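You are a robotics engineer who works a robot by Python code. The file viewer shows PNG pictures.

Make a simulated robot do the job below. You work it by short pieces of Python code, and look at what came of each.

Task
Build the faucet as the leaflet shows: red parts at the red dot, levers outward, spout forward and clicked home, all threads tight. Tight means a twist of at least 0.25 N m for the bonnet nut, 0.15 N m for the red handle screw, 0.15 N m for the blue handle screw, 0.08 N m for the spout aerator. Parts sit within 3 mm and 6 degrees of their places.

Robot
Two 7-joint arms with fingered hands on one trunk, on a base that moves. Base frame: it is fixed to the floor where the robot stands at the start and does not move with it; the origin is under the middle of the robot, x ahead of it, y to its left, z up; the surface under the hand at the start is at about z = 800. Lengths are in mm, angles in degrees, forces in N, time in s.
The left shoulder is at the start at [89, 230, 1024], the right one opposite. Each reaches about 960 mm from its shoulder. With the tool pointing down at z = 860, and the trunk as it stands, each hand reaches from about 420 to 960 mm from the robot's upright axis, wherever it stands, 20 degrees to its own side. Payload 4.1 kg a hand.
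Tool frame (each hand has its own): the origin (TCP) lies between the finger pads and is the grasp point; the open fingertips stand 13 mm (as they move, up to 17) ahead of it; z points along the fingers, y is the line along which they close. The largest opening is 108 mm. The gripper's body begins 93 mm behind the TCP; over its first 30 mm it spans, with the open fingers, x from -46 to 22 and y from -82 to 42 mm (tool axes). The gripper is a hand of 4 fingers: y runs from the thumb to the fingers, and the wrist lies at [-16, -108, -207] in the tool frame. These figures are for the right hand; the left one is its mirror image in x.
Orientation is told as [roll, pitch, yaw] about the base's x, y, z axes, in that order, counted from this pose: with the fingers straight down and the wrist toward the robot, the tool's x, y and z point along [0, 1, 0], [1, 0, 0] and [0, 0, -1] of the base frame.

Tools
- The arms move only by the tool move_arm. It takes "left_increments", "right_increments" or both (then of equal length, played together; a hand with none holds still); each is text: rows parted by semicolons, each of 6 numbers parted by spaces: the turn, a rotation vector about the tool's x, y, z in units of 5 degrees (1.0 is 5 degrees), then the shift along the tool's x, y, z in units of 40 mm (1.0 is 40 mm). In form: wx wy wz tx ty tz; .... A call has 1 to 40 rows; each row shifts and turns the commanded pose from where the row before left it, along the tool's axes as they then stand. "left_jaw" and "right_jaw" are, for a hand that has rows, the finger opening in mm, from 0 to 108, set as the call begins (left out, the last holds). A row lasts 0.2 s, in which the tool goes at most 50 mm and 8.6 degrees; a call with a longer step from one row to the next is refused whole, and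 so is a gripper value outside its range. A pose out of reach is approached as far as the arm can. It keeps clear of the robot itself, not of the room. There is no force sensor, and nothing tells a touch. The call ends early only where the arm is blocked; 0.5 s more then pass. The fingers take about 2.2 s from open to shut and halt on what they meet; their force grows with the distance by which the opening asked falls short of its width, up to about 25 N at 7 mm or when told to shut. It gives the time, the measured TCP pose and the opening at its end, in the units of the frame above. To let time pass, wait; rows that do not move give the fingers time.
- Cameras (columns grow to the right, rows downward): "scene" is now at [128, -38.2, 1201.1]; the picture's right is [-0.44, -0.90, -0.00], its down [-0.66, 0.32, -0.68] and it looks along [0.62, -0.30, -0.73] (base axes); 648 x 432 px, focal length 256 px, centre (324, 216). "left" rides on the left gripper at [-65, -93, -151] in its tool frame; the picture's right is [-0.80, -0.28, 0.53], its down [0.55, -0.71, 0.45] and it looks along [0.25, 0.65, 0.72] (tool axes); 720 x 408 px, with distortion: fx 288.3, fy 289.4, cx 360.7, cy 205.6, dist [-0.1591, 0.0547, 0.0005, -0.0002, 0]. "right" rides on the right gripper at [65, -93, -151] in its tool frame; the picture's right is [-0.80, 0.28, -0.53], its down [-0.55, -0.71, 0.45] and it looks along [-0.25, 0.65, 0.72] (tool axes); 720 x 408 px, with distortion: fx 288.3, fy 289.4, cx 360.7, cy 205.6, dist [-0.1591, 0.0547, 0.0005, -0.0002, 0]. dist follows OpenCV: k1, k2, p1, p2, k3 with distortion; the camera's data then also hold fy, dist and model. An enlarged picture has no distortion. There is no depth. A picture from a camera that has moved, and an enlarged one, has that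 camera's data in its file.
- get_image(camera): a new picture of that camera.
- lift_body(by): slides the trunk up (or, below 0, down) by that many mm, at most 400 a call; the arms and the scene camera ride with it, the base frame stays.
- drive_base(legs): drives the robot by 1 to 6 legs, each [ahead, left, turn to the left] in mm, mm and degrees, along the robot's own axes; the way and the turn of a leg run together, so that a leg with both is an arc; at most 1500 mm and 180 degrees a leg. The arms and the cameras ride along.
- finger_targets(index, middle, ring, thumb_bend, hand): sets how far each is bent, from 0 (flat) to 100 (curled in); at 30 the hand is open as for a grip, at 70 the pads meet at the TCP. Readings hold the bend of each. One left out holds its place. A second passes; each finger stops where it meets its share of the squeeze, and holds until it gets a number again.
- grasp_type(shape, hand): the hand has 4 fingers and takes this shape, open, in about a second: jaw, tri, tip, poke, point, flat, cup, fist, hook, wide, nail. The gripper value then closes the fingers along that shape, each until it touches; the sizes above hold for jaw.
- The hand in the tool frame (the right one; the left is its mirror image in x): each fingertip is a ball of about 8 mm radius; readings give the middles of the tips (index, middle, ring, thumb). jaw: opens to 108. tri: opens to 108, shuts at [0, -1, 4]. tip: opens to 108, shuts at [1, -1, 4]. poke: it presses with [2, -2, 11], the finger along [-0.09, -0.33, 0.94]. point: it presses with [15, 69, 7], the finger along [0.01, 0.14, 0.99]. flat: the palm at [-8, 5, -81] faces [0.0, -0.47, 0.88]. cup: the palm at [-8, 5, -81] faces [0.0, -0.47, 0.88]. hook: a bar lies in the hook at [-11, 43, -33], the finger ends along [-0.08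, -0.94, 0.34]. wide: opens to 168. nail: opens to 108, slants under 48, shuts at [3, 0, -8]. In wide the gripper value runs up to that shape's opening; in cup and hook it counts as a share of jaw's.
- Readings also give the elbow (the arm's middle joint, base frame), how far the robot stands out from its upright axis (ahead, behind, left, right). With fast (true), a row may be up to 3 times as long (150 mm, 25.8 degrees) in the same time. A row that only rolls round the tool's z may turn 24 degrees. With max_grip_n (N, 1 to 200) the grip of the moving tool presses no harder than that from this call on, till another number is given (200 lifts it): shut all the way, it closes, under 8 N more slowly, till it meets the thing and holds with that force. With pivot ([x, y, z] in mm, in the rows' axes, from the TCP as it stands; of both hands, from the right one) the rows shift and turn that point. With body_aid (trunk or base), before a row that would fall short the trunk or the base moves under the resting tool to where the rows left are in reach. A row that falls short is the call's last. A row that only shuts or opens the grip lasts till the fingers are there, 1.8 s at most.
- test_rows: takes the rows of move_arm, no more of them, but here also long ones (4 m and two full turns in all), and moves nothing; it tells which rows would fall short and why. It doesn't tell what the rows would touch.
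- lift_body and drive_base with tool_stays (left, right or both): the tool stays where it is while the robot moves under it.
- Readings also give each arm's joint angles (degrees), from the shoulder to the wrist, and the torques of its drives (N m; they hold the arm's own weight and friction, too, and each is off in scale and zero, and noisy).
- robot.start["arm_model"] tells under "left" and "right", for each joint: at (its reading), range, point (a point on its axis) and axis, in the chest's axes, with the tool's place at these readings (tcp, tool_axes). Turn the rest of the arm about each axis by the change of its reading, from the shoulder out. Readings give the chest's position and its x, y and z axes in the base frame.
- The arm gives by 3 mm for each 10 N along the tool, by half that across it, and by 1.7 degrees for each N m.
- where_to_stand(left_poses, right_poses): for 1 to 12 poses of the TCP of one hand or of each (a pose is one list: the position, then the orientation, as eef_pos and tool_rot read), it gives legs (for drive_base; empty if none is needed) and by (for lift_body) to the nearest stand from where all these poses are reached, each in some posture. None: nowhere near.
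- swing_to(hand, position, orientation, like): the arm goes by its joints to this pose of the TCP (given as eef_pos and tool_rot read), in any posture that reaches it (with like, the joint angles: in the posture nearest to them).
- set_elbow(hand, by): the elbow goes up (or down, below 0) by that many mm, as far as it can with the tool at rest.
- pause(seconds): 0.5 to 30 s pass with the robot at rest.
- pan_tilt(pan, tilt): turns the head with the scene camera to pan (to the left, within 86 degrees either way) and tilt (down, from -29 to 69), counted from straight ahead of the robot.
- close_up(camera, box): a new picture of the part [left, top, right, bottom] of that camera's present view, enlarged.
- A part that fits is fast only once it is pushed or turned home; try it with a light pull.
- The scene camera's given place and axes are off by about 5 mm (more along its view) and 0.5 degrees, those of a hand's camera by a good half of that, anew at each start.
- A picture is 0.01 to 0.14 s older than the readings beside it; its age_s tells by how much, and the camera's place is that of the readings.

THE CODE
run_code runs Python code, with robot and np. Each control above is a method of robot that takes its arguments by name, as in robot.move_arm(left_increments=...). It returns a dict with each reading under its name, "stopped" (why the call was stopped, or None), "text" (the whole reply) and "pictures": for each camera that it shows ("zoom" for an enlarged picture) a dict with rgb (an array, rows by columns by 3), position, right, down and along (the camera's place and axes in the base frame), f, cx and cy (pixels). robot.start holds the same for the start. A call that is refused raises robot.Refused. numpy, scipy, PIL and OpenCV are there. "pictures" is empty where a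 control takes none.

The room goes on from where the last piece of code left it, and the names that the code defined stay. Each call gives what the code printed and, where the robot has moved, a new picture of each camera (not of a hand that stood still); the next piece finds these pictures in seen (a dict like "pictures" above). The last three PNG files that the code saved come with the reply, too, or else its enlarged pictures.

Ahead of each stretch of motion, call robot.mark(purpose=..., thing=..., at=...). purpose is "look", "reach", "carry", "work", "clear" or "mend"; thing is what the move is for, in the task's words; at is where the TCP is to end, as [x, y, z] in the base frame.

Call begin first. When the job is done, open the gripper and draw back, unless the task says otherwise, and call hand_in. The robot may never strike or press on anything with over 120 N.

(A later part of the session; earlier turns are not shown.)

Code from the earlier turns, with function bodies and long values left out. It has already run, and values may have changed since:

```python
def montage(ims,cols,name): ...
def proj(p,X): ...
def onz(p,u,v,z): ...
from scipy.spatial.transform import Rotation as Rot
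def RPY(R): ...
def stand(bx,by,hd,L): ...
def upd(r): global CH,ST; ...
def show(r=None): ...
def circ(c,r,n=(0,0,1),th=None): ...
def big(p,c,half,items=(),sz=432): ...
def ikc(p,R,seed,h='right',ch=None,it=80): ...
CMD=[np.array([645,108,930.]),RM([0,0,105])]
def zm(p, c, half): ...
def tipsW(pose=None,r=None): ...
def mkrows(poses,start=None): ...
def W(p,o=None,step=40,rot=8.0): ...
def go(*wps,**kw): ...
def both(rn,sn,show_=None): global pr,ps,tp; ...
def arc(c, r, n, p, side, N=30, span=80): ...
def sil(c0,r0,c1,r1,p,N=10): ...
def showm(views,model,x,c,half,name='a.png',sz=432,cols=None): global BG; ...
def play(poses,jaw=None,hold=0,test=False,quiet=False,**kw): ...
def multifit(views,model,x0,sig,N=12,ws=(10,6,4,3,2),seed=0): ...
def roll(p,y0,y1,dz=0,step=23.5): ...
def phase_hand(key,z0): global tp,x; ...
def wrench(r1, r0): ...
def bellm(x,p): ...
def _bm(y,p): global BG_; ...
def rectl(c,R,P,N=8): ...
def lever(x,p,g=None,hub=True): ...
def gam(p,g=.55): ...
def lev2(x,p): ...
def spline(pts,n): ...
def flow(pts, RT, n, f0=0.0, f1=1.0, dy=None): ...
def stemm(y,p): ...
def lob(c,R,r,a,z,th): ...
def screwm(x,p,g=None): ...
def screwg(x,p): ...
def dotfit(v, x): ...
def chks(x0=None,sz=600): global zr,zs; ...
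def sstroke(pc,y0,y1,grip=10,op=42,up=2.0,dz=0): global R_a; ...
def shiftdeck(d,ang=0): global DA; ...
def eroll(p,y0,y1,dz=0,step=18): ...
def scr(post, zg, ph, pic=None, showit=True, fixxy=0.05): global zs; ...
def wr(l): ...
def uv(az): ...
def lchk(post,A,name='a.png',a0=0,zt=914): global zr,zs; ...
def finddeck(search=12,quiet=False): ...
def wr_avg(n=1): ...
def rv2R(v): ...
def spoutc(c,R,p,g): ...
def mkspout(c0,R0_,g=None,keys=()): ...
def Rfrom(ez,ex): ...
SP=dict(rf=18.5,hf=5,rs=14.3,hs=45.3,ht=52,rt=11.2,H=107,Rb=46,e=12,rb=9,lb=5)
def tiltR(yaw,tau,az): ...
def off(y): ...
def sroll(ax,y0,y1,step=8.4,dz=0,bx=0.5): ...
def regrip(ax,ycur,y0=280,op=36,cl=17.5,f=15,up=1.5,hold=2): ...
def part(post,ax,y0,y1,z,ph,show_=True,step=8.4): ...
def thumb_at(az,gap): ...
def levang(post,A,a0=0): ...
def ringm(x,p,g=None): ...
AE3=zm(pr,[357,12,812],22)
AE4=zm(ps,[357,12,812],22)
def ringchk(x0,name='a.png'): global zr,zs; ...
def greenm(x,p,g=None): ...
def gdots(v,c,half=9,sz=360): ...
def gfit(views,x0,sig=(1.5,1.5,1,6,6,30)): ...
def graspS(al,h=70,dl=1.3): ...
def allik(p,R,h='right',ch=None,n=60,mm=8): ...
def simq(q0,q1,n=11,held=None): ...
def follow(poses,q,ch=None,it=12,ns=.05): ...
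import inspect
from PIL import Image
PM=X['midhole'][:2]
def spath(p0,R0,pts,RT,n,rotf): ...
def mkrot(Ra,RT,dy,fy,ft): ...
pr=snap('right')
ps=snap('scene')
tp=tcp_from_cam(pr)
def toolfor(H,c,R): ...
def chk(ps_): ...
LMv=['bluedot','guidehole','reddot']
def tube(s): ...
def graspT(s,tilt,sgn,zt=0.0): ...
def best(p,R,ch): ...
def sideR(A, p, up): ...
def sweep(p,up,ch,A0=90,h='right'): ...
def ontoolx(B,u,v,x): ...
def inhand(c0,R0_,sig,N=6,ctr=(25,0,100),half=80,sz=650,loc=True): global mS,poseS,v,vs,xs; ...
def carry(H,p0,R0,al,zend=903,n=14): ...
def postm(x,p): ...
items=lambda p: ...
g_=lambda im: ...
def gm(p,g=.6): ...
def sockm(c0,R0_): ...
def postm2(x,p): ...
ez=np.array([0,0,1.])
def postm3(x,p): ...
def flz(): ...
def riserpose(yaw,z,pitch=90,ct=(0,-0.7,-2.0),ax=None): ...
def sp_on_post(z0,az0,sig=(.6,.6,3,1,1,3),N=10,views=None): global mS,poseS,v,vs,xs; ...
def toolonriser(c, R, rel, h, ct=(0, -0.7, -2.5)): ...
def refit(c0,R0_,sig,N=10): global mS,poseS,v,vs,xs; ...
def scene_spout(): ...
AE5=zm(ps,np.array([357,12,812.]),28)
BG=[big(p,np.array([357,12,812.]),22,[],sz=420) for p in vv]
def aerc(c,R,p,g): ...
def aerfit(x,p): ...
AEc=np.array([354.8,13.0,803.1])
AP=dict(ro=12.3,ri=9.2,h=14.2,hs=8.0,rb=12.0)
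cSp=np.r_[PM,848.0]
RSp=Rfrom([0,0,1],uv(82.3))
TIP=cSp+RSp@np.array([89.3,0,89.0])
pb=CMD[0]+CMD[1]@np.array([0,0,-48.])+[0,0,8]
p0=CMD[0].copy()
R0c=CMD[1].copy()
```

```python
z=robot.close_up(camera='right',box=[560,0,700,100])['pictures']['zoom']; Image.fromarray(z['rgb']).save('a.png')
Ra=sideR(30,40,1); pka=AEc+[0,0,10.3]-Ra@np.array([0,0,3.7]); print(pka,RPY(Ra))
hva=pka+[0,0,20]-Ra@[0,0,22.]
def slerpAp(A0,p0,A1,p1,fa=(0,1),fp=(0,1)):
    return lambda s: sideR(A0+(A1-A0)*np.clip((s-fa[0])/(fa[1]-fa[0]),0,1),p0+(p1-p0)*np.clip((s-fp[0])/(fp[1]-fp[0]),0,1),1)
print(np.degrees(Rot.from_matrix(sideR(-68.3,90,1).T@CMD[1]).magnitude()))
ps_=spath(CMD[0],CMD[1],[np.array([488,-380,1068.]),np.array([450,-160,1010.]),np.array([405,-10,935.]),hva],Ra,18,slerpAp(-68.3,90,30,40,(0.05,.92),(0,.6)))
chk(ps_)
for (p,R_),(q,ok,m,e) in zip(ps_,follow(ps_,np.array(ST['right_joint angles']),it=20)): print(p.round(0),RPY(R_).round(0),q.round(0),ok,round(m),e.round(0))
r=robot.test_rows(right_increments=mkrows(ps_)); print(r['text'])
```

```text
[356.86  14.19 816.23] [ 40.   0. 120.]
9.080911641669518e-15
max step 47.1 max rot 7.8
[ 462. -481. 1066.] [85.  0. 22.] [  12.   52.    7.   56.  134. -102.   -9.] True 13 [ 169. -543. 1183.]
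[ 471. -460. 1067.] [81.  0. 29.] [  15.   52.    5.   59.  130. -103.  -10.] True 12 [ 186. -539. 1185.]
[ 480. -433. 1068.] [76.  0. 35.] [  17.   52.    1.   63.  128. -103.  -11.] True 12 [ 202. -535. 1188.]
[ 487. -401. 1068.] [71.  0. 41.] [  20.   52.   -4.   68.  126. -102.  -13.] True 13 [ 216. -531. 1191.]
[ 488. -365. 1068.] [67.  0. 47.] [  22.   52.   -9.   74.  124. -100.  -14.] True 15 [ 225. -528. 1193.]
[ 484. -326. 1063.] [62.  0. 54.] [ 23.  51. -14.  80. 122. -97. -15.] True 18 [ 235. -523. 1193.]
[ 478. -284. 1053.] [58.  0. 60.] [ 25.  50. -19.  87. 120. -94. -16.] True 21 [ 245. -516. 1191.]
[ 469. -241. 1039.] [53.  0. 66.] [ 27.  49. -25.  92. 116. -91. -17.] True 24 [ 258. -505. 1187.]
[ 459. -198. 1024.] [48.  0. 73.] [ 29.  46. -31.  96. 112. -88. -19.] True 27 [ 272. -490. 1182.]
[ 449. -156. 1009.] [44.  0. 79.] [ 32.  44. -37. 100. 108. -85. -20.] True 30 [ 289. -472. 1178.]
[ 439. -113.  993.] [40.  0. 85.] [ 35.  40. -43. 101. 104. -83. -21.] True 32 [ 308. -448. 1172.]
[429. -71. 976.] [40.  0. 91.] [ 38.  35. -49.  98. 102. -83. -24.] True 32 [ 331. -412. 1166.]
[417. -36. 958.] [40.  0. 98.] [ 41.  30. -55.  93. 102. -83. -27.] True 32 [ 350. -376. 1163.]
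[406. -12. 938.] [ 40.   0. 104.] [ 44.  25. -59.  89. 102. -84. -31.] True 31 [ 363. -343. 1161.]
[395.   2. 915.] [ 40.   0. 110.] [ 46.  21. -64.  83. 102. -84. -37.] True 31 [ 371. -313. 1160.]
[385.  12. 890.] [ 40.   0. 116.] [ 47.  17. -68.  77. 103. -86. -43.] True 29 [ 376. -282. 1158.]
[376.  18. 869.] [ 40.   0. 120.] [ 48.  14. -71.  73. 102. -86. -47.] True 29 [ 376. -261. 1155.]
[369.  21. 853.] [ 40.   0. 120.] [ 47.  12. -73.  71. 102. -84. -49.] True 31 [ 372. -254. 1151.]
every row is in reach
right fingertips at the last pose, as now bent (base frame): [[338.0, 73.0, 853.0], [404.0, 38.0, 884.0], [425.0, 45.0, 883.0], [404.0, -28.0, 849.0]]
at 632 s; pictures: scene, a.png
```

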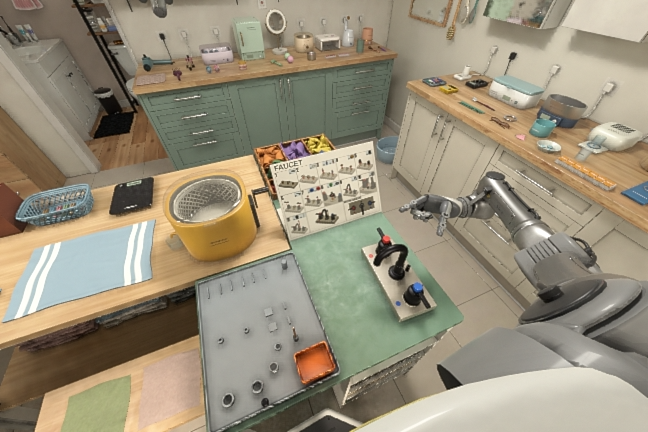

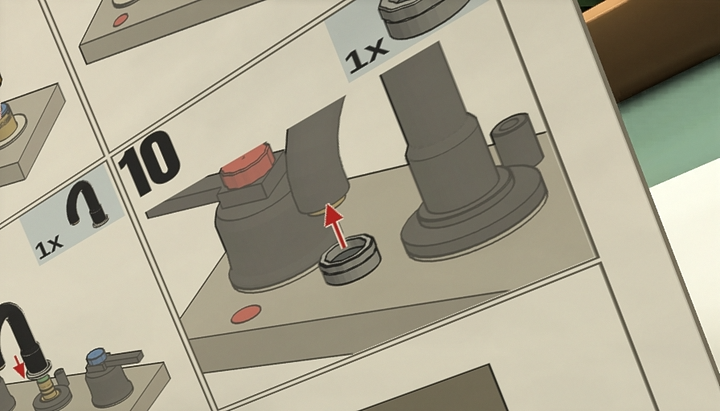

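```python
play(ps_,jaw=40,max_grip_n=6)
both(LMv,LMv)
def aermodel(R0_=np.eye(3)):
    return lambda x,p: aerc(np.array(x[:3]),rv2R(np.array([x[3],x[4],0.]))@R0_,p,AP)
am=aermodel()
cc=AEc+[0,0,8]
v=zm(pr,cc,26); vs=zm(ps,cc,26)
xa=multifit([v,vs],am,[*AEc,0,0],[1.5,1.5,1,.1,.1],N=16)
showm([v,vs],am,xa,cc,26,sz=600)
print('aerator mid in tool',tp[1].T@(xa[:3]+[0,0,10.3]-tp[0]))
Image.fromarray(pr['rgb']).resize((1440,816),Image.LANCZOS).save('b.png')
```

```text
t 636.9 pos [370.2, 21.2, 853.9] rot [40.0, -0.2, 119.9] open 42.5 stop None
  q [39.8, 10.0, -60.9, 72.1, 90.7, -93.0, -47.3] elbow [335.9, -248.3, 1119.1] chest [5.5, 0.3, 1403.2]
  tips [[0.5, 27.3, 3.0], [-9.9, -3.8, -51.2], [-27.2, -6.8, -59.2], [-2.4, -29.5, 3.1]] bend [55.0, 93.0, 95.0, 54.0] tq [15.86, -2.85, 6.11, 3.76, 0.6, -0.22, -0.03]
  cmd [369.11  21.26 853.09] [ 40.   0. 120.] dev [ 1.09 -0.06  0.81]
   s502 corr [ 0.02  0.01  0.    0.   -0.    0.  ] used ['guidehole'] bad []
tcp by cam [370.03  21.63 854.8 ] [ 39.78  -0.32 119.9 ] vs cmd [0.93 0.37 1.71]
  score 4.54 [354.89  13.36 802.69  -0.06  -0.02]
  score 4.54 [354.9   13.34 802.71  -0.05  -0.02]
aerator mid in tool [-13.5    0.14  43.17]
at 637 s; pictures: scene, right, a.png, b.png
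```

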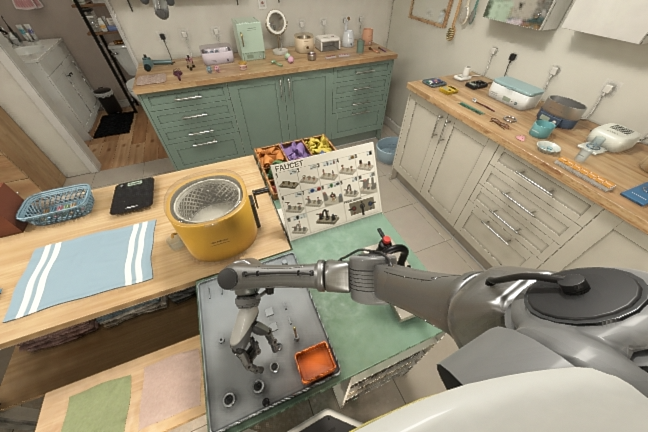

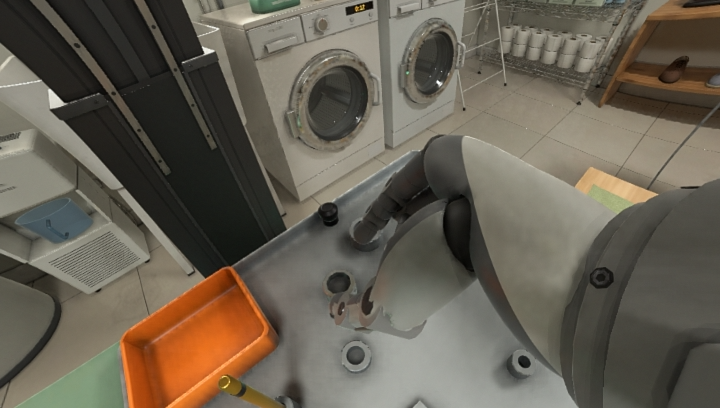

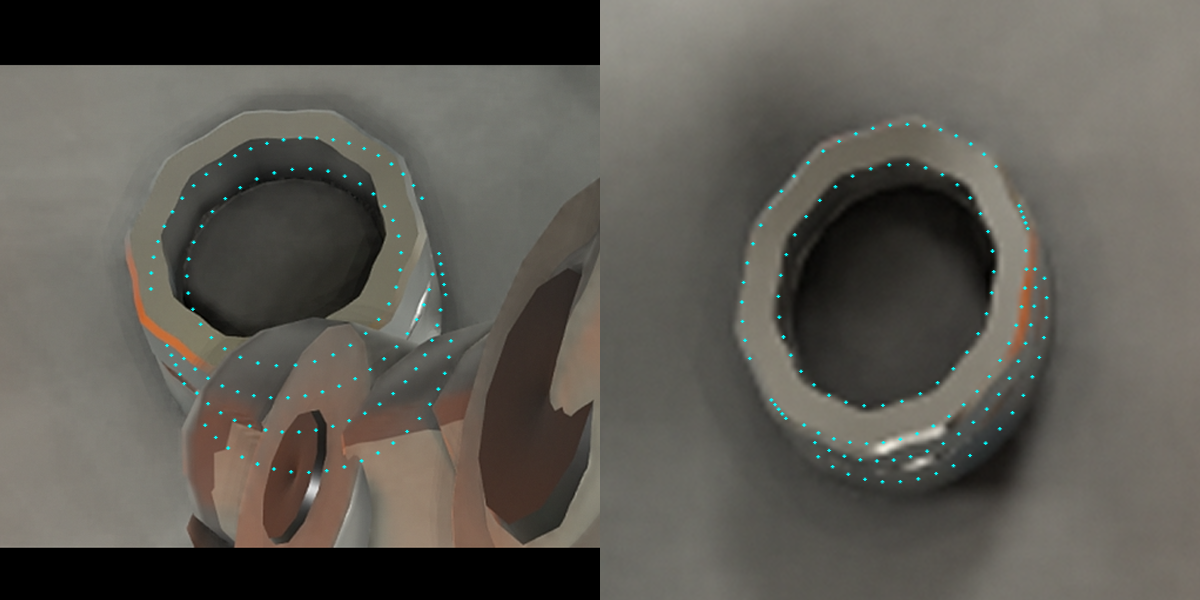

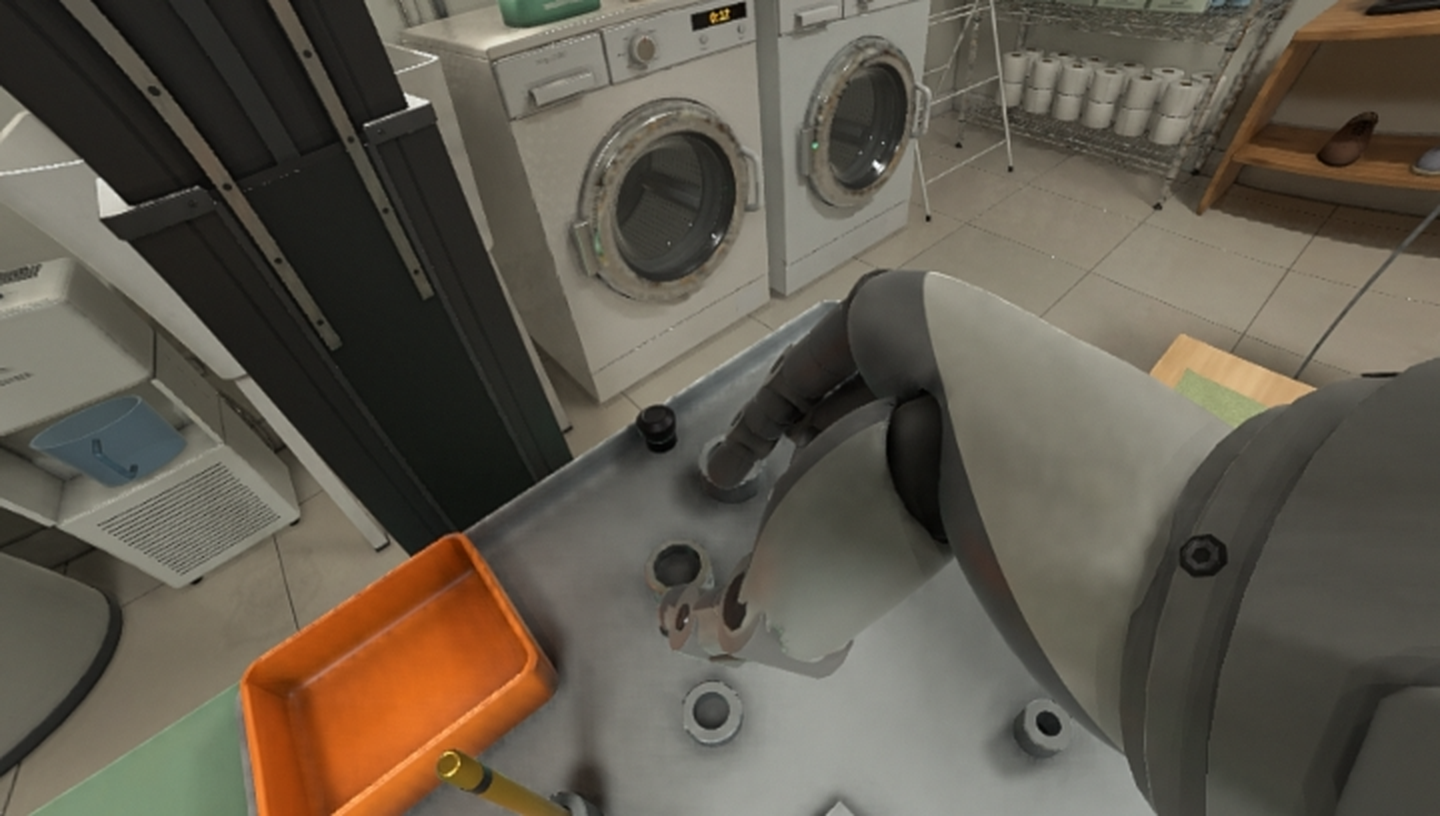

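```python
KN6=zm(pr,np.array([292,59,812.]),25); KN7=zm(ps,np.array([292,59,812.]),25); RD6=zm(pr,np.array([397.3,-68.6,880.]),30); RD7=zm(ps,np.array([397.3,-68.6,855.]),55)
def aertop(x,p):
    top=np.array(x[:3]); return [arc(top,x[3],ez,p,-1,30,100),arc(top,x[4],ez,p,-1,30,100)]
t0=onz(BG[0],275,238,817.3); print(t0)
xh=multifit([v],aertop,[*t0,12.3,9.3],[1,1,.01,.3,.3],N=10)
xs_=multifit([vs],aertop,[354.8,13,817.3,12.3,9.3],[1,1,.01,.3,.3],N=10)
print('hand view',xh,'scene view',xs_)
A=[big(v,cc,26,[np.concatenate(aertop(xh,v))],sz=600),big(zm(ps,cc+[8,4,20],50),cc+[8,4,20],50,[np.concatenate(aertop(xs_,vs)),tipsW(tp)[[0,3]]],sz=600)]
montage([a['img'] for a in A],2,'a.png')
```

```text
[352.01  13.78 817.3 ]
  score 6.22 [351.69  13.9  817.3   12.52   9.54]
  score 6.16 [351.69  13.91 817.3   12.53   9.54]
  score 7.34 [354.95  13.47 817.3   12.38   9.28]
  score 7.34 [354.94  13.47 817.3   12.4    9.29]
hand view [351.69  13.9  817.3   12.52   9.54] scene view [354.95  13.47 817.3   12.38   9.28]
at 637 s; pictures: a.png
```

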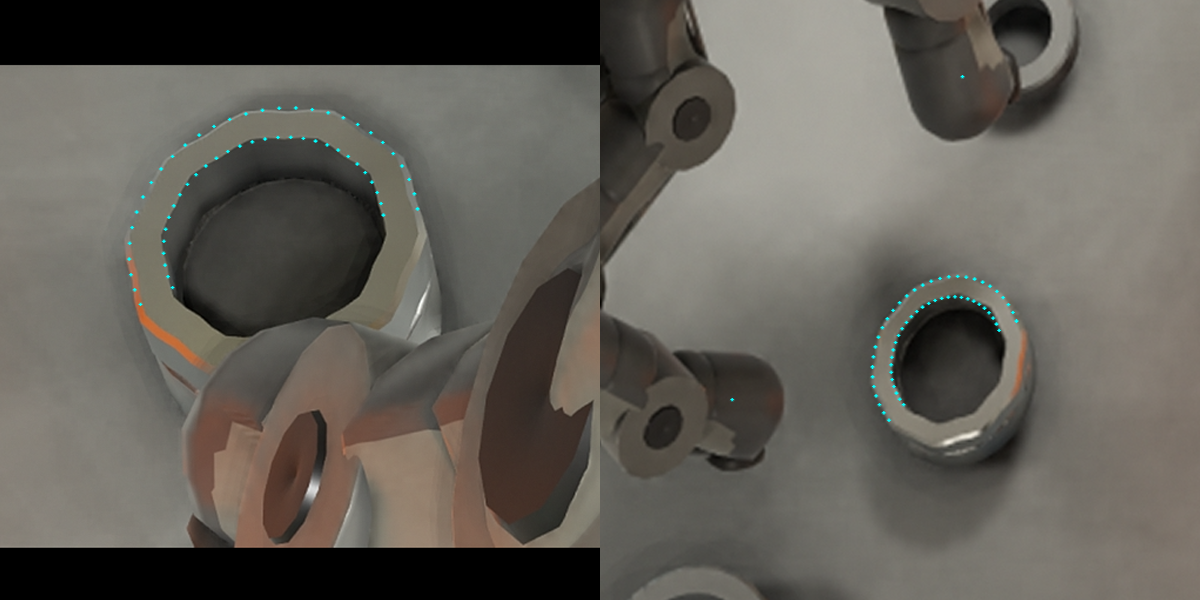

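```python
pm=np.array([-0.2,-1.0,3.2])
d=np.array([353.8,13.7,814.6])-(tp[0]+tp[1]@pm); print(d)
tgt=CMD[0]+d; p0=CMD[0].copy(); r_e=dict(ST)
play([(p0+d*np.array([a,a,b]),Ra) for a,b in ((.55,.42),(.92,.78),(1,1))],jaw=36.5)
print(wrench(ST,r_e)[0])
both(LMv,LMv)
v=zm(pr,cc,30); vs=zm(ps,cc,34)
xh=multifit([v],aertop,[353,13.8,818,12.39,9.3],[1.5,1.5,1.5,.01,.01],N=14)
xs_=multifit([vs],aertop,[354.8,13,817.3,12.39,9.3],[1,1,.01,.01,.01],N=10)
print('top in tool (hand view)',tp[1].T@(xh[:3]-tp[0]),' rel. pinch mid: hand',xh[:3]-tp[0]-tp[1]@pm,'scene',xs_[:3]-tp[0]-tp[1]@pm)
A=[big(v,cc,30,[np.concatenate(aertop(xh,v)),tipsW(tp)[[0,3]]],sz=600),big(vs,cc,30,[np.concatenate(aertop(xs_,vs)),tipsW(tp)[[0,3]]],sz=600)]
montage([a['img'] for a in A],2,'a.png')
```

```text
[-15.08  -6.13 -37.61]
t 638.1 pos [355.2, 15.3, 818.5] rot [39.9, 0.0, 119.9] open 35.5 stop None
  q [37.7, 8.6, -62.5, 67.8, 88.6, -91.0, -51.1] elbow [323.6, -243.8, 1111.1] chest [4.8, -1.1, 1403.3]
  tips [[1.1, 26.3, 5.5], [-10.5, -4.9, -52.0], [-26.7, -6.3, -58.8], [-1.5, -24.8, 3.0]] bend [55.0, 93.0, 95.0, 57.0] tq [13.74, -3.13, 4.33, 2.35, -0.24, 0.41, -0.36]
  cmd [354.02  15.13 815.48] [ 40.   0. 120.] dev [1.18 0.17 3.02]
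[-0.31  1.89 -8.72 -0.15  0.08  0.32]
   s504 corr [ 0.01 -0.01 -0.02  0.    0.    0.  ] used ['guidehole', 'reddot'] bad []
tcp by cam [353.68  16.36 819.8 ] [ 39.99   0.02 119.94] vs cmd [-0.34  1.23  4.32]
  score 6.73 [352.46  13.12 820.66  12.39   9.3 ]
  score 6.72 [352.45  13.13 820.64  12.39   9.3 ]
  score 8.00 [354.97  13.35 817.3   12.39   9.3 ]
  score 8.00 [354.98  13.35 817.3   12.39   9.3 ]
top in tool (hand view) [ 2.6  -2.2   1.06]  rel. pinch mid: hand [-0.07 -1.42  3.43] scene [ 2.44 -1.2   0.08]
at 638 s; pictures: scene, right, a.png
```

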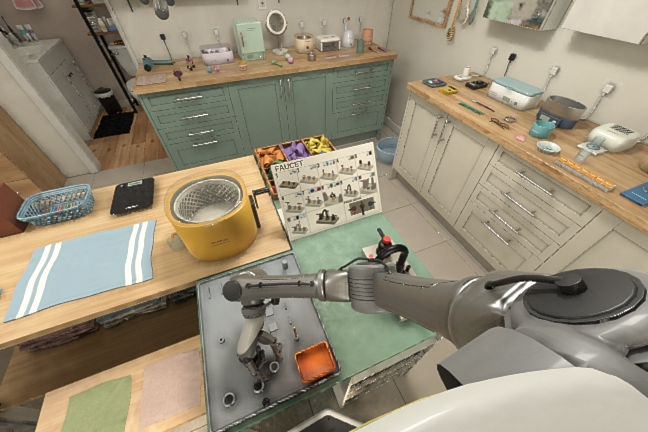

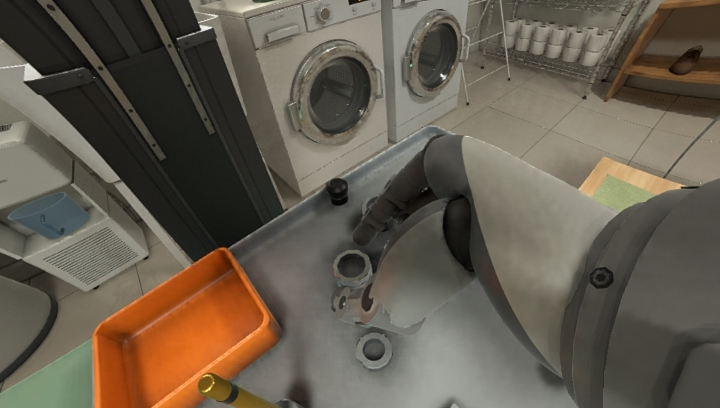

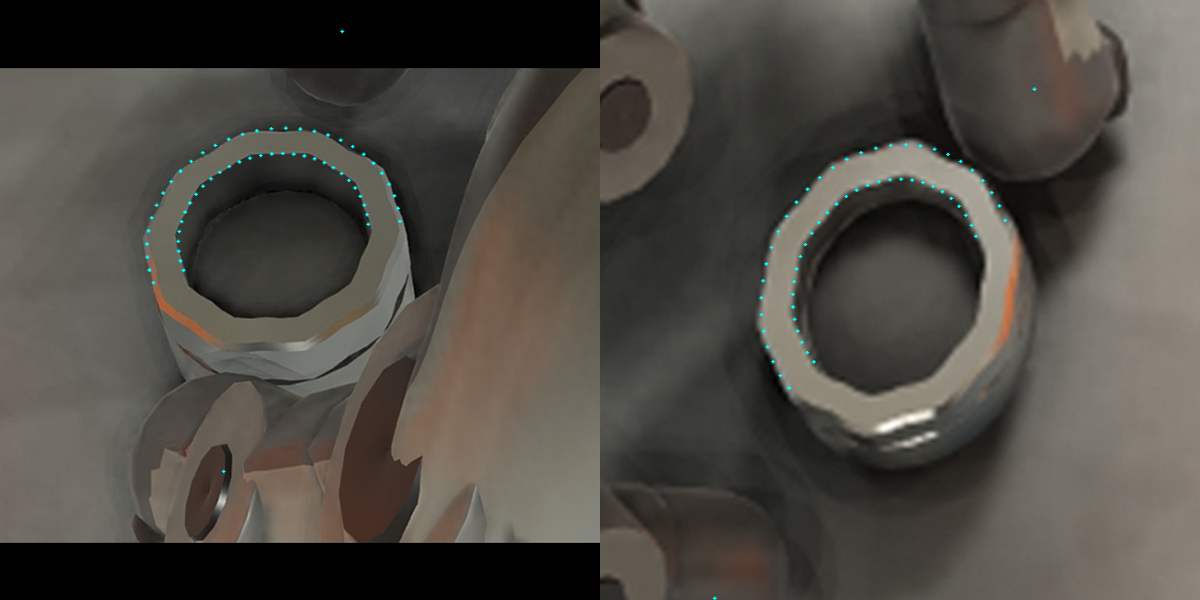

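```python
go(W(CMD[0]+[0,0,2.4]-1.4*uv(120)-0.5*uv(30),None),quiet=True); print(wrench(ST,r_e)[0],np.array(ST['right_eef_pos'])-CMD[0],ST['right_fingertips'])
play([],hold=1,jaw=19,max_grip_n=6,quiet=True); print(ST['right_opening'],ST['right_fingertips'])
def aerlook(c0,sig,N=14,half=30,zfix=False,use=(0,1)):
    global v,vs
    both(LMv,LMv); cc=np.array(c0[:3])+[0,0,8]
    v=zm(pr,cc,half); vs=zm(ps,cc,half); out=[]
    for p_ in (v,vs):
        out.append(multifit([p_],am,c0,sig,N=N) )
    A=[big(p_,cc,half,[np.concatenate(am(x_,p_)),tipsW(tp)[[0,3]]],sz=600) for p_,x_ in zip((v,vs),out)]
    montage([a['img'] for a in A],2,'a.png'); return out
o=aerlook([353,13.5,805,0,0],[1.5,1.5,1.5,2,2])
print('top centre in tool',tp[1].T@(o[0][:3]+[0,0,14.2]-tp[0]))
```

```text
[-1.39 -0.13 -2.76 -0.05 -0.07  0.15] [1.71 0.83 1.42] [[1.1, 26.3, 5.5], [-10.5, -4.9, -52.0], [-26.7, -6.3, -58.8], [-2.7, -27.1, 2.5]]
24.3 [[0.8, 16.5, 4.1], [-10.2, -3.6, -55.9], [-26.5, -6.7, -63.6], [-1.1, -20.1, 3.2]]
   s506 corr [ 0.01 -0.01 -0.02  0.    0.    0.  ] used ['guidehole', 'reddot'] bad []
tcp by cam [355.47  13.99 820.36] [ 39.91  -0.12 119.94] vs cmd [1.18 0.32 2.48]
  score 4.56 [353.33  12.39 806.3   -1.38   2.65]
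  score 4.55 [355.69  12.17 808.76   0.52  -0.84]
  score 7.21 [356.82  13.41 804.79   0.85  -7.41]
  score 6.84 [353.7   12.57 807.89  -1.8    1.22]
top centre in tool [ 2.12 -0.32  1.59]
at 640 s; pictures: scene, right, a.png
```

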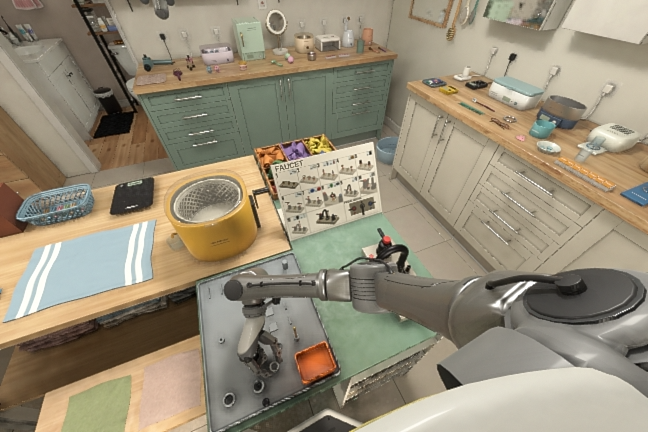

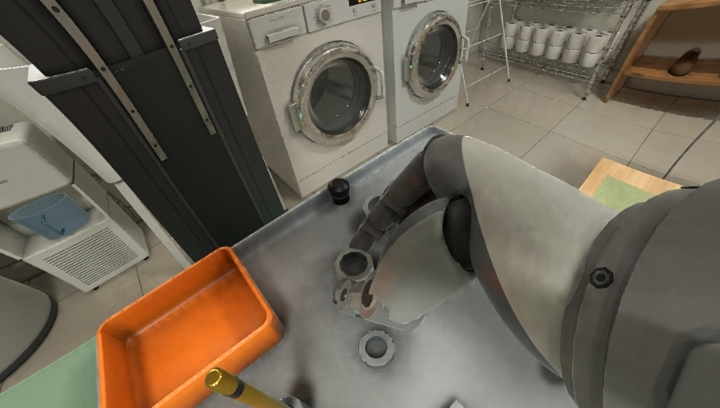

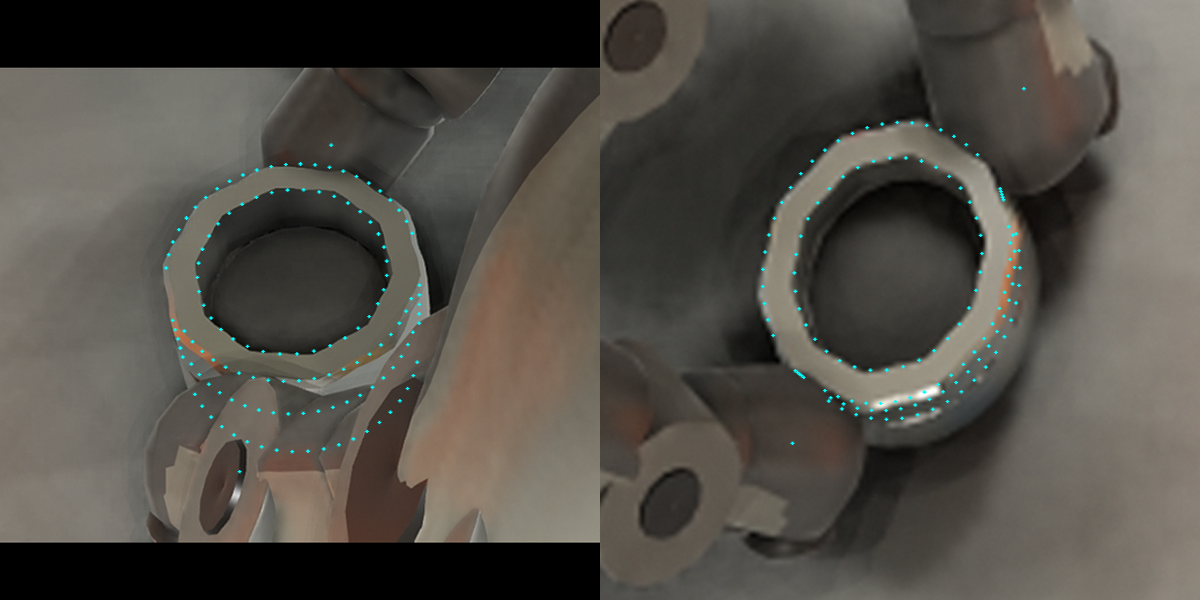

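```python
robot.mark(purpose='carry',thing='aerator',at=(TIP-[0,0,1]).tolist())
p0=CMD[0].copy(); tp0=tp; xa0=o[0].copy()
play([(p0+[0,0,dz],Ra) for dz in (6,14,28)],quiet=True); print(ST['right_opening'],ST['right_fingertips'])
both(LMv,LMv)
def aerfull(x,p):
    R=rv2R(np.array([x[3],x[4],0.])); top=np.array(x[:3]); n=R[:,2]
    th=np.linspace(0,2*np.pi,48,endpoint=False)
    return [circ(top,12.35,n,th),circ(top,9.35,n,th),arc(top-5.9*n,9.3,n,p,-1,20,55)]
g0=tp[0]+tp[1]@np.array([2.1,-0.3,1.6])
v=zm(pr,g0,24); vs=zm(ps,g0,26)
xh=multifit([v],aerfull,[*g0,0,0],[1.5,1.5,1.5,3,3],N=16)
xs_=multifit([vs],aerfull,[*(g0-[0,0,2]),0,0],[1.5,1.5,1.,3,3],N=16)
print('top in tool',tp[1].T@(xh[:3]-tp[0]))
A=[big(p_,g0,24,[np.concatenate(aerfull(x_,p_))],sz=600) for p_,x_ in ((v,xh),(vs,xs_))]
montage([a['img'] for a in A],2,'a.png')
```

```text
23.4 [[0.8, 16.5, 4.1], [-9.4, -2.3, -63.0], [-27.6, -4.8, -71.3], [-1.1, -20.1, 3.2]]
   s508 corr [ 0.   -0.02  0.01  0.    0.   -0.  ] used ['guidehole'] bad []
tcp by cam [357.26  13.93 847.23] [ 39.82  -0.14 119.83] vs cmd [2.97 0.26 1.35]
  score 5.34 [355.51  12.97 846.97   0.97   1.83]
  score 5.29 [354.46  13.52 845.24   1.38   2.5 ]
  score 7.19 [355.72  13.49 845.61  -1.68   3.89]
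  score 7.18 [355.72  13.49 845.66  -1.66   3.85]
top in tool [1.36 0.04 1.47]
at 641 s; pictures: scene, right, a.png
```

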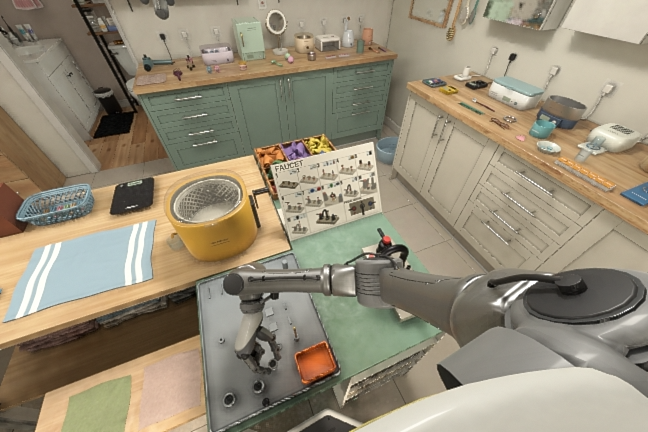

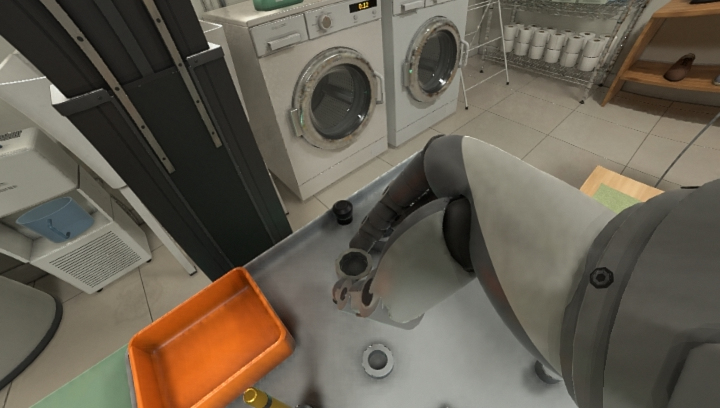

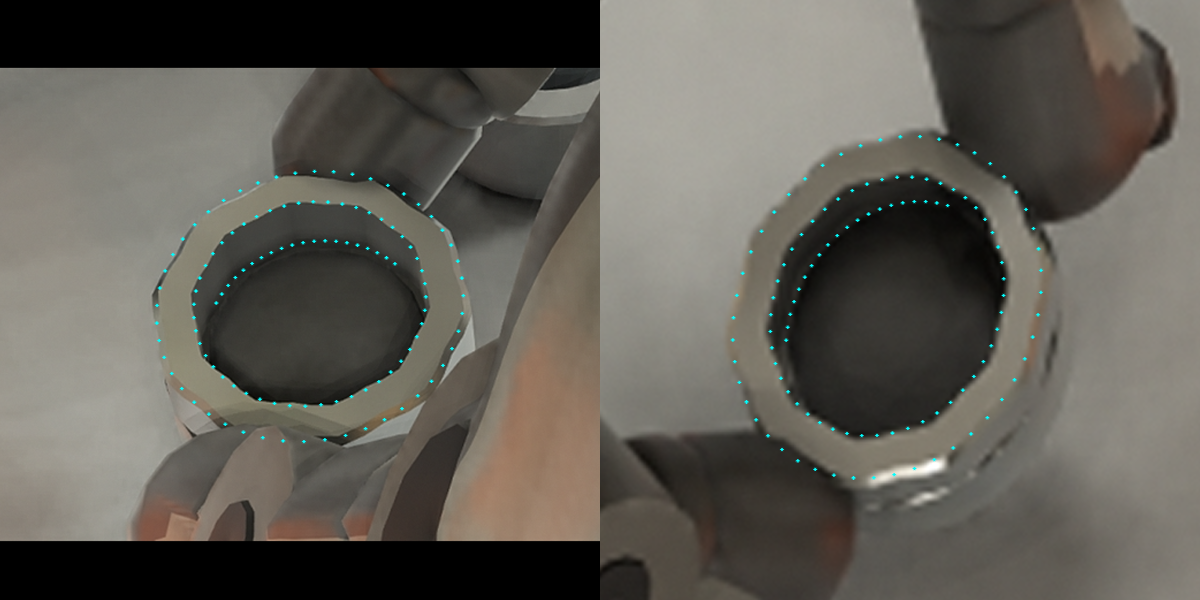

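```python
def aerfull2(x,p):
    R=rv2R(np.array([x[3],x[4],0.])); top=np.array(x[:3]); n=R[:,2]; th=np.linspace(0,2*np.pi,48,endpoint=False)
    return [circ(top,12.35,n,th),circ(top,9.35,n,th),arc(top-x[5]*n,9.3,n,p,-1,20,55),arc(top-x[6]*n,12.0,n,p,1,20,50)]
print('rest'); xr=multifit([AE5,AE4],aerfull2,[354.8,13,817.3,0,0,5.9,13.8],[.7,.7,.01,.01,.01,1,1],N=10)
xr2=multifit([AE3],aerfull2,[354.8,13,817.3,0,0,5.9,13.8],[2,2,2,.01,.01,1,1],N=20)
print('held')
xs2=multifit([vs],aerfull2,[*xs_[:3],0,2,xr[5],xr[6]],[.7,.7,1,2,2,.01,.01],N=10)
xh2=multifit([v],aerfull2,[*xh[:3],0,2,xr2[5],xr2[6]],[.7,.7,1,2,2,.01,.01],N=10)
A=[big(p_,g0,24,[np.concatenate(aerfull2(x_,p_))],sz=450) for p_,x_ in ((v,xh2),(vs,xs2))]+[big(p_,xr[:3],24,[np.concatenate(aerfull2(x_,p_))],sz=450) for p_,x_ in ((AE3,xr2),(AE5,xr))]
montage([a['img'] for a in A],2,'a.png')
```

```text
rest
  score 6.95 [355.03  13.34 817.3    0.     0.    -0.17   9.71]
  score 6.95 [355.03  13.34 817.3    0.     0.    -0.18   9.7 ]
  score 6.61 [354.16  12.73 817.14  -0.    -0.     6.44  15.27]
  score 6.59 [354.01  12.76 817.07  -0.    -0.     6.48  14.57]
held
  score 7.01 [355.71  13.48 845.83  -1.77   2.14  -0.17   9.71]
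  score 6.99 [355.72  13.48 845.82  -2.17   1.97  -0.17   9.71]
  score 4.70 [355.9   12.8  847.56   1.29   0.59   6.44  15.27]
  score 4.60 [355.38  13.06 846.81   2.02   2.43   6.44  15.27]
at 641 s; pictures: a.png
```

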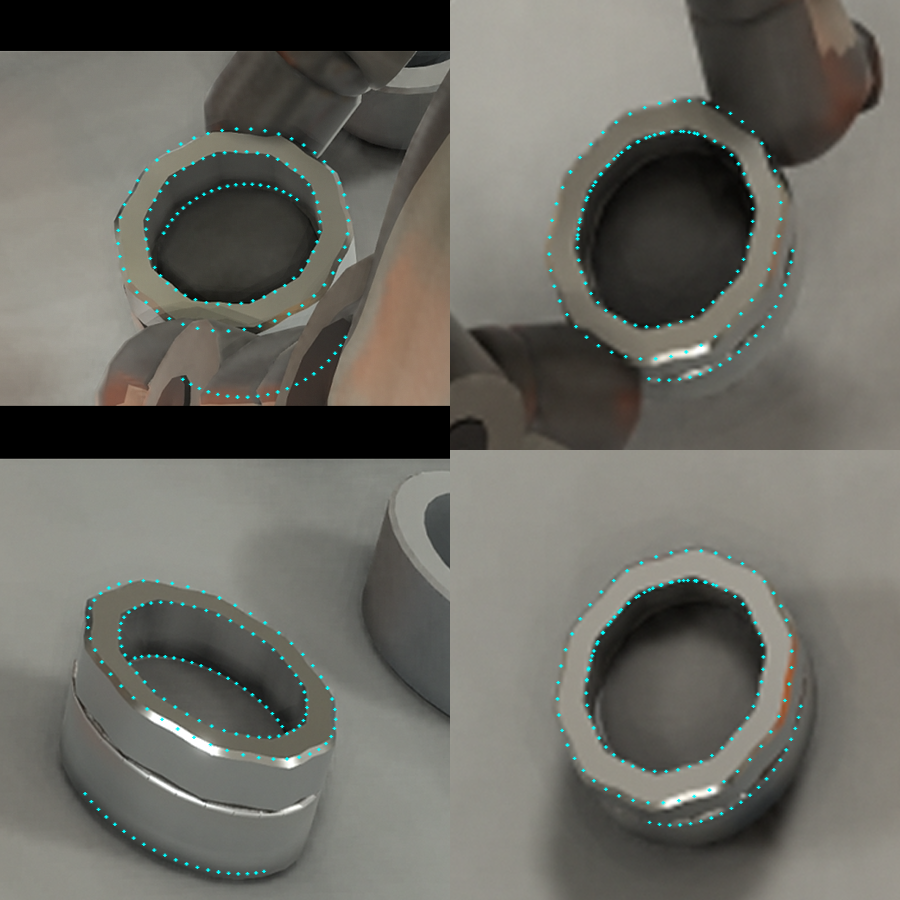

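```python
Ha=(np.array([1.5,-0.1,1.3]),tp[1].T@rv2R(np.array([0,2.0,0])))
TIP=np.array([448.6,-363.6,936.4])
def aerpose(top,A,H=None):
    H=H or Ha; R0_=sideR(A,40,1); n=R0_@H[1][:,2]; rv=np.cross(n,[0,0,1]); R_=Rot.from_rotvec(rv).as_matrix()@R0_
    return np.array(top,float)-R_@H[0],R_
pe,Re=aerpose(TIP-[0,0,8],-15); print(pe,RPY(Re))
pts=[np.array([362,10,885.]),np.array([392,-35,928.]),np.array([455,-190,932.]),np.array([484,-335,929.]),np.array([474,-368,928.5]),pe]
ps_=flow(pts,Re,16,0.1,0.8)
for (p,R_),(q,ok,m,e) in zip(ps_,follow(ps_,np.array(ST['right_joint angles']),it=20)): print(p.round(0),RPY(R_).round(0),q.round(0),ok,round(m),e.round(0))
r=robot.test_rows(right_increments=mkrows(ps_)); print(r['text'])
```

```text
[ 450.54 -364.02  928.5 ] [38.09  0.86 74.99]
max step 41.8 max rot 4.02
[356.  13. 861.] [ 40.   0. 120.] [ 40.  13. -64.  77.  94. -91. -45.] True 24 [ 342. -267. 1125.]
[361.  11. 881.] [ 40.   0. 118.] [ 42.  16. -65.  81.  97. -88. -42.] True 27 [ 354. -283. 1138.]
[369.   2. 902.] [ 40.   0. 114.] [ 43.  20. -65.  85. 100. -85. -38.] True 30 [ 361. -308. 1150.]
[384. -21. 923.] [ 40.   0. 110.] [ 44.  26. -64.  90. 103. -84. -36.] True 31 [ 365. -341. 1166.]
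[399. -48. 929.] [ 39.   0. 106.] [ 44.  30. -63.  91. 105. -82. -36.] True 33 [ 362. -368. 1177.]
[414. -80. 930.] [ 39.   0. 102.] [ 44.  34. -62.  91. 107. -81. -37.] True 34 [ 356. -395. 1187.]
[ 430. -117.  931.] [39.  0. 98.] [ 43.  38. -60.  90. 109. -81. -39.] True 34 [ 348. -420. 1197.]
[ 445. -156.  932.] [39.  0. 94.] [ 42.  42. -58.  88. 110. -81. -41.] True 34 [ 338. -444. 1206.]
[ 456. -194.  932.] [39.  1. 90.] [ 40.  46. -56.  86. 112. -81. -43.] True 34 [ 326. -464. 1214.]
[ 467. -232.  932.] [39.  1. 86.] [ 39.  49. -54.  84. 114. -81. -46.] True 34 [ 315. -480. 1221.]
[ 476. -269.  931.] [38.  1. 82.] [ 38.  51. -52.  80. 115. -82. -48.] True 33 [ 305. -493. 1227.]
[ 482. -303.  930.] [38.  1. 78.] [ 37.  53. -50.  77. 116. -82. -50.] True 33 [ 295. -504. 1231.]
[ 484. -333.  929.] [38.  1. 75.] [ 35.  54. -48.  74. 117. -83. -51.] True 32 [ 286. -513. 1233.]
[ 479. -363.  929.] [38.  1. 75.] [ 34.  55. -47.  72. 118. -86. -55.] True 29 [ 280. -519. 1236.]
[ 467. -368.  928.] [38.  1. 75.] [ 33.  57. -46.  74. 118. -85. -54.] True 30 [ 269. -527. 1237.]
[ 451. -364.  928.] [38.  1. 75.] [ 30.  58. -45.  78. 118. -83. -53.] True 32 [ 255. -536. 1238.]
every row is in reach
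right fingertips at the last pose, as now bent (base frame): [[452.0, -346.0, 926.0], [495.0, -377.0, 972.0], [512.0, -385.0, 968.0], [444.0, -383.0, 926.0]]
at 641 s; pictures: scene
```

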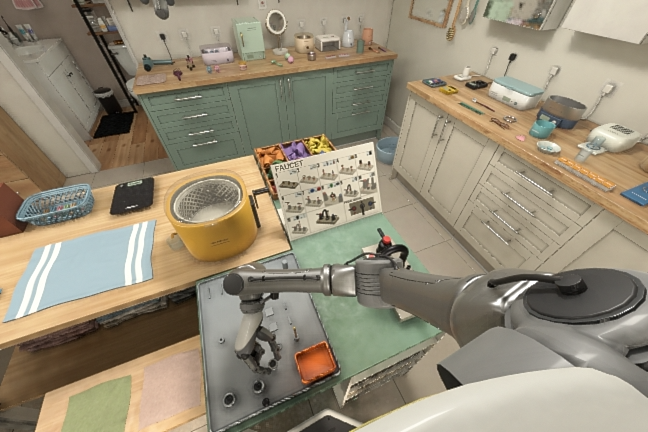

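```python
play(ps_)
both(LMv,LMv)
cc=TIP+[0,0,0]
v=zm(pr,cc,34); vs=zm(ps,cc,34)
def tubeend(x,p):
    c=np.array(x[:3]); R_=RSp; L=spoutc(c-R_@np.array([89.27,0,88.99]),R_,p,SP)
    return [L[-4][-14:],L[-3][-14:],L[-2],L[-1]]
g0=tp[0]+tp[1]@Ha[0]; print('pred top',g0)
xa_=np.r_[g0,0,0,6.4,14]
A=[big(gm(p_),cc,32,[np.concatenate(tubeend(TIP,p_)),circ(g0,12.35,ez,np.linspace(0,2*np.pi,48))],sz=700) for p_ in (v,vs)]
montage([a['img'] for a in A],2,'a.png')
```

```text
t 645.2 pos [450.7, -364.1, 928.3] rot [38.3, 0.6, 75.2] open 23.7 stop None
  q [23.8, 53.6, -31.3, 80.5, 108.7, -90.7, -48.9] elbow [232.4, -528.9, 1200.7] chest [5.4, -3.1, 1403.0]
  tips [[0.8, 16.5, 4.1], [-9.4, -2.3, -63.0], [-27.6, -4.8, -71.3], [-1.5, -19.2, 3.5]] bend [63.0, 100.0, 100.0, 61.0] tq [13.77, 13.0, 7.88, 1.55, 0.4, -0.16, -0.02]
  cmd [ 450.54 -364.02  928.5 ] [38.09  0.86 74.99] dev [ 0.16 -0.08 -0.2 ]
   r509 corr [ 0.82 -1.29 -0.94 -0.05  0.02 -0.03] used ['bluedot', 'reddot'] bad []
   s510 corr [0.03 0.01 0.   0.01 0.   0.01] used ['bluedot', 'guidehole'] bad []
tcp by cam [ 451.36 -365.    928.76] [38.39  0.55 75.15] vs cmd [ 0.82 -0.99  0.26]
pred top [ 449.42 -364.59  928.67]
at 645 s; pictures: scene, right, a.png
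```

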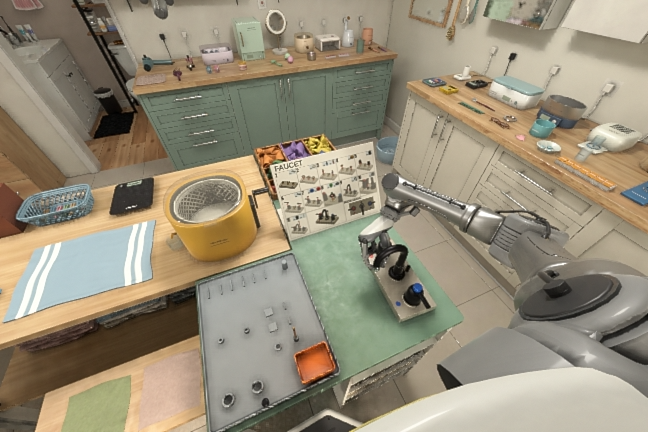

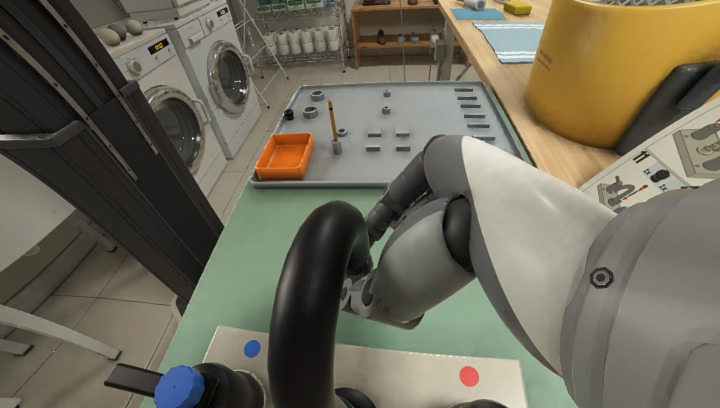

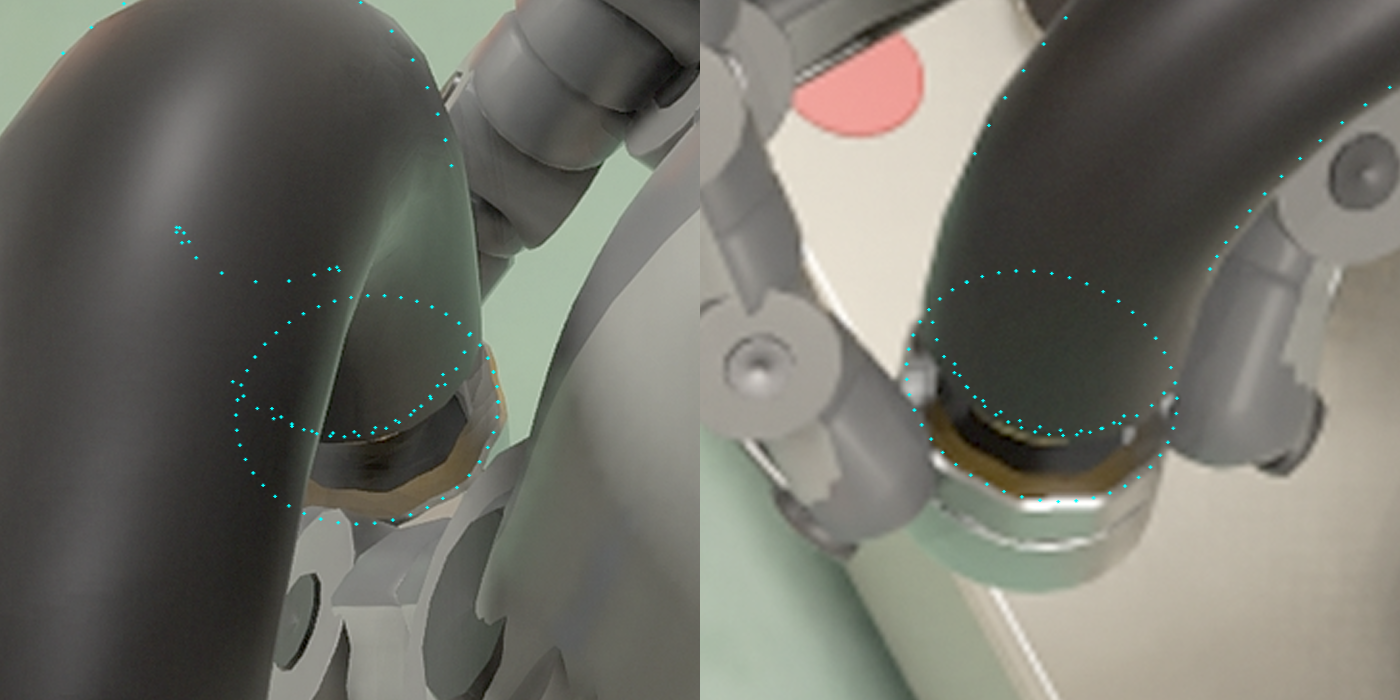

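```python
def arcaz(c,r,n,p,a0,a1,N=16):
    # arc by angle from the direction toward the camera (deg, counter-clockwise seen from above)
    u=p['position']-c; u=u-n*(u@n); u/=np.linalg.norm(u); w=np.cross(n,u); t=np.radians(np.linspace(a0,a1,N))
    return c+r*(np.outer(np.cos(t),u)+np.outer(np.sin(t),w))
def tube2(x,p):
    c=np.array(x[:3]); E=c+[0,0,4.44]; S=sil(E+[0,0,1.5],11.33,E+[0,0,13],11.33,p,8)
    if p['cam']=='right':
        S=[max(S,key=lambda s:proj(p,s)[:,0].mean())]; return S+[arcaz(E,11.33,ez,p,30,85,12),arcaz(c,9.03,ez,p,-20,25,8)]
    return S+[arcaz(E,11.33,ez,p,40,80,8),arcaz(E,11.33,ez,p,-80,-40,8),arcaz(c,9.03,ez,p,-30,30,10)]
def aer2(x,p):
    n=rv2R(np.array([x[3],x[4],0.]))[:,2]; top=np.array(x[:3])
    if p['cam']=='right': return [arcaz(top,12.35,n,p,5,110,22),arcaz(top,9.35,n,p,-25,95,22)]
    return [arcaz(top,12.0,n,p,-60,60,20),arcaz(top,9.35,n,p,-70,70,22),arcaz(top-6.3*n,12.2,n,p,-45,50,16),arcaz(top-13.9*n,11.8,n,p,-45,65,18)]
V=[gm(v),gm(vs)]
xt=multifit(V,tube2,TIP,[1,1,1],N=8); xa=multifit(V,aer2,[*g0,0,0],[1,1,1,1.5,1.5],N=12)
print('tip',xt,'aer',xa,'offset',xt-xa[:3])
A=[big(p_,cc,24,[np.concatenate(tube2(xt,p_)),np.concatenate(aer2(xa,p_))],sz=700) for p_ in V]
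montage([a['img'] for a in A],2,'a.png')
```

```text
score 6.23 [ 449.46 -363.2   934.43]
  score 6.22 [ 449.46 -363.2   934.43]
  score 7.01 [ 449.28 -363.96  928.04    2.67    4.38]
  score 7.01 [ 449.28 -363.95  928.03    2.7     4.4 ]
tip [ 449.46 -363.2   934.43] aer [ 449.28 -363.96  928.04    2.67    4.38] offset [0.18 0.76 6.39]
at 645 s; pictures: a.png
```

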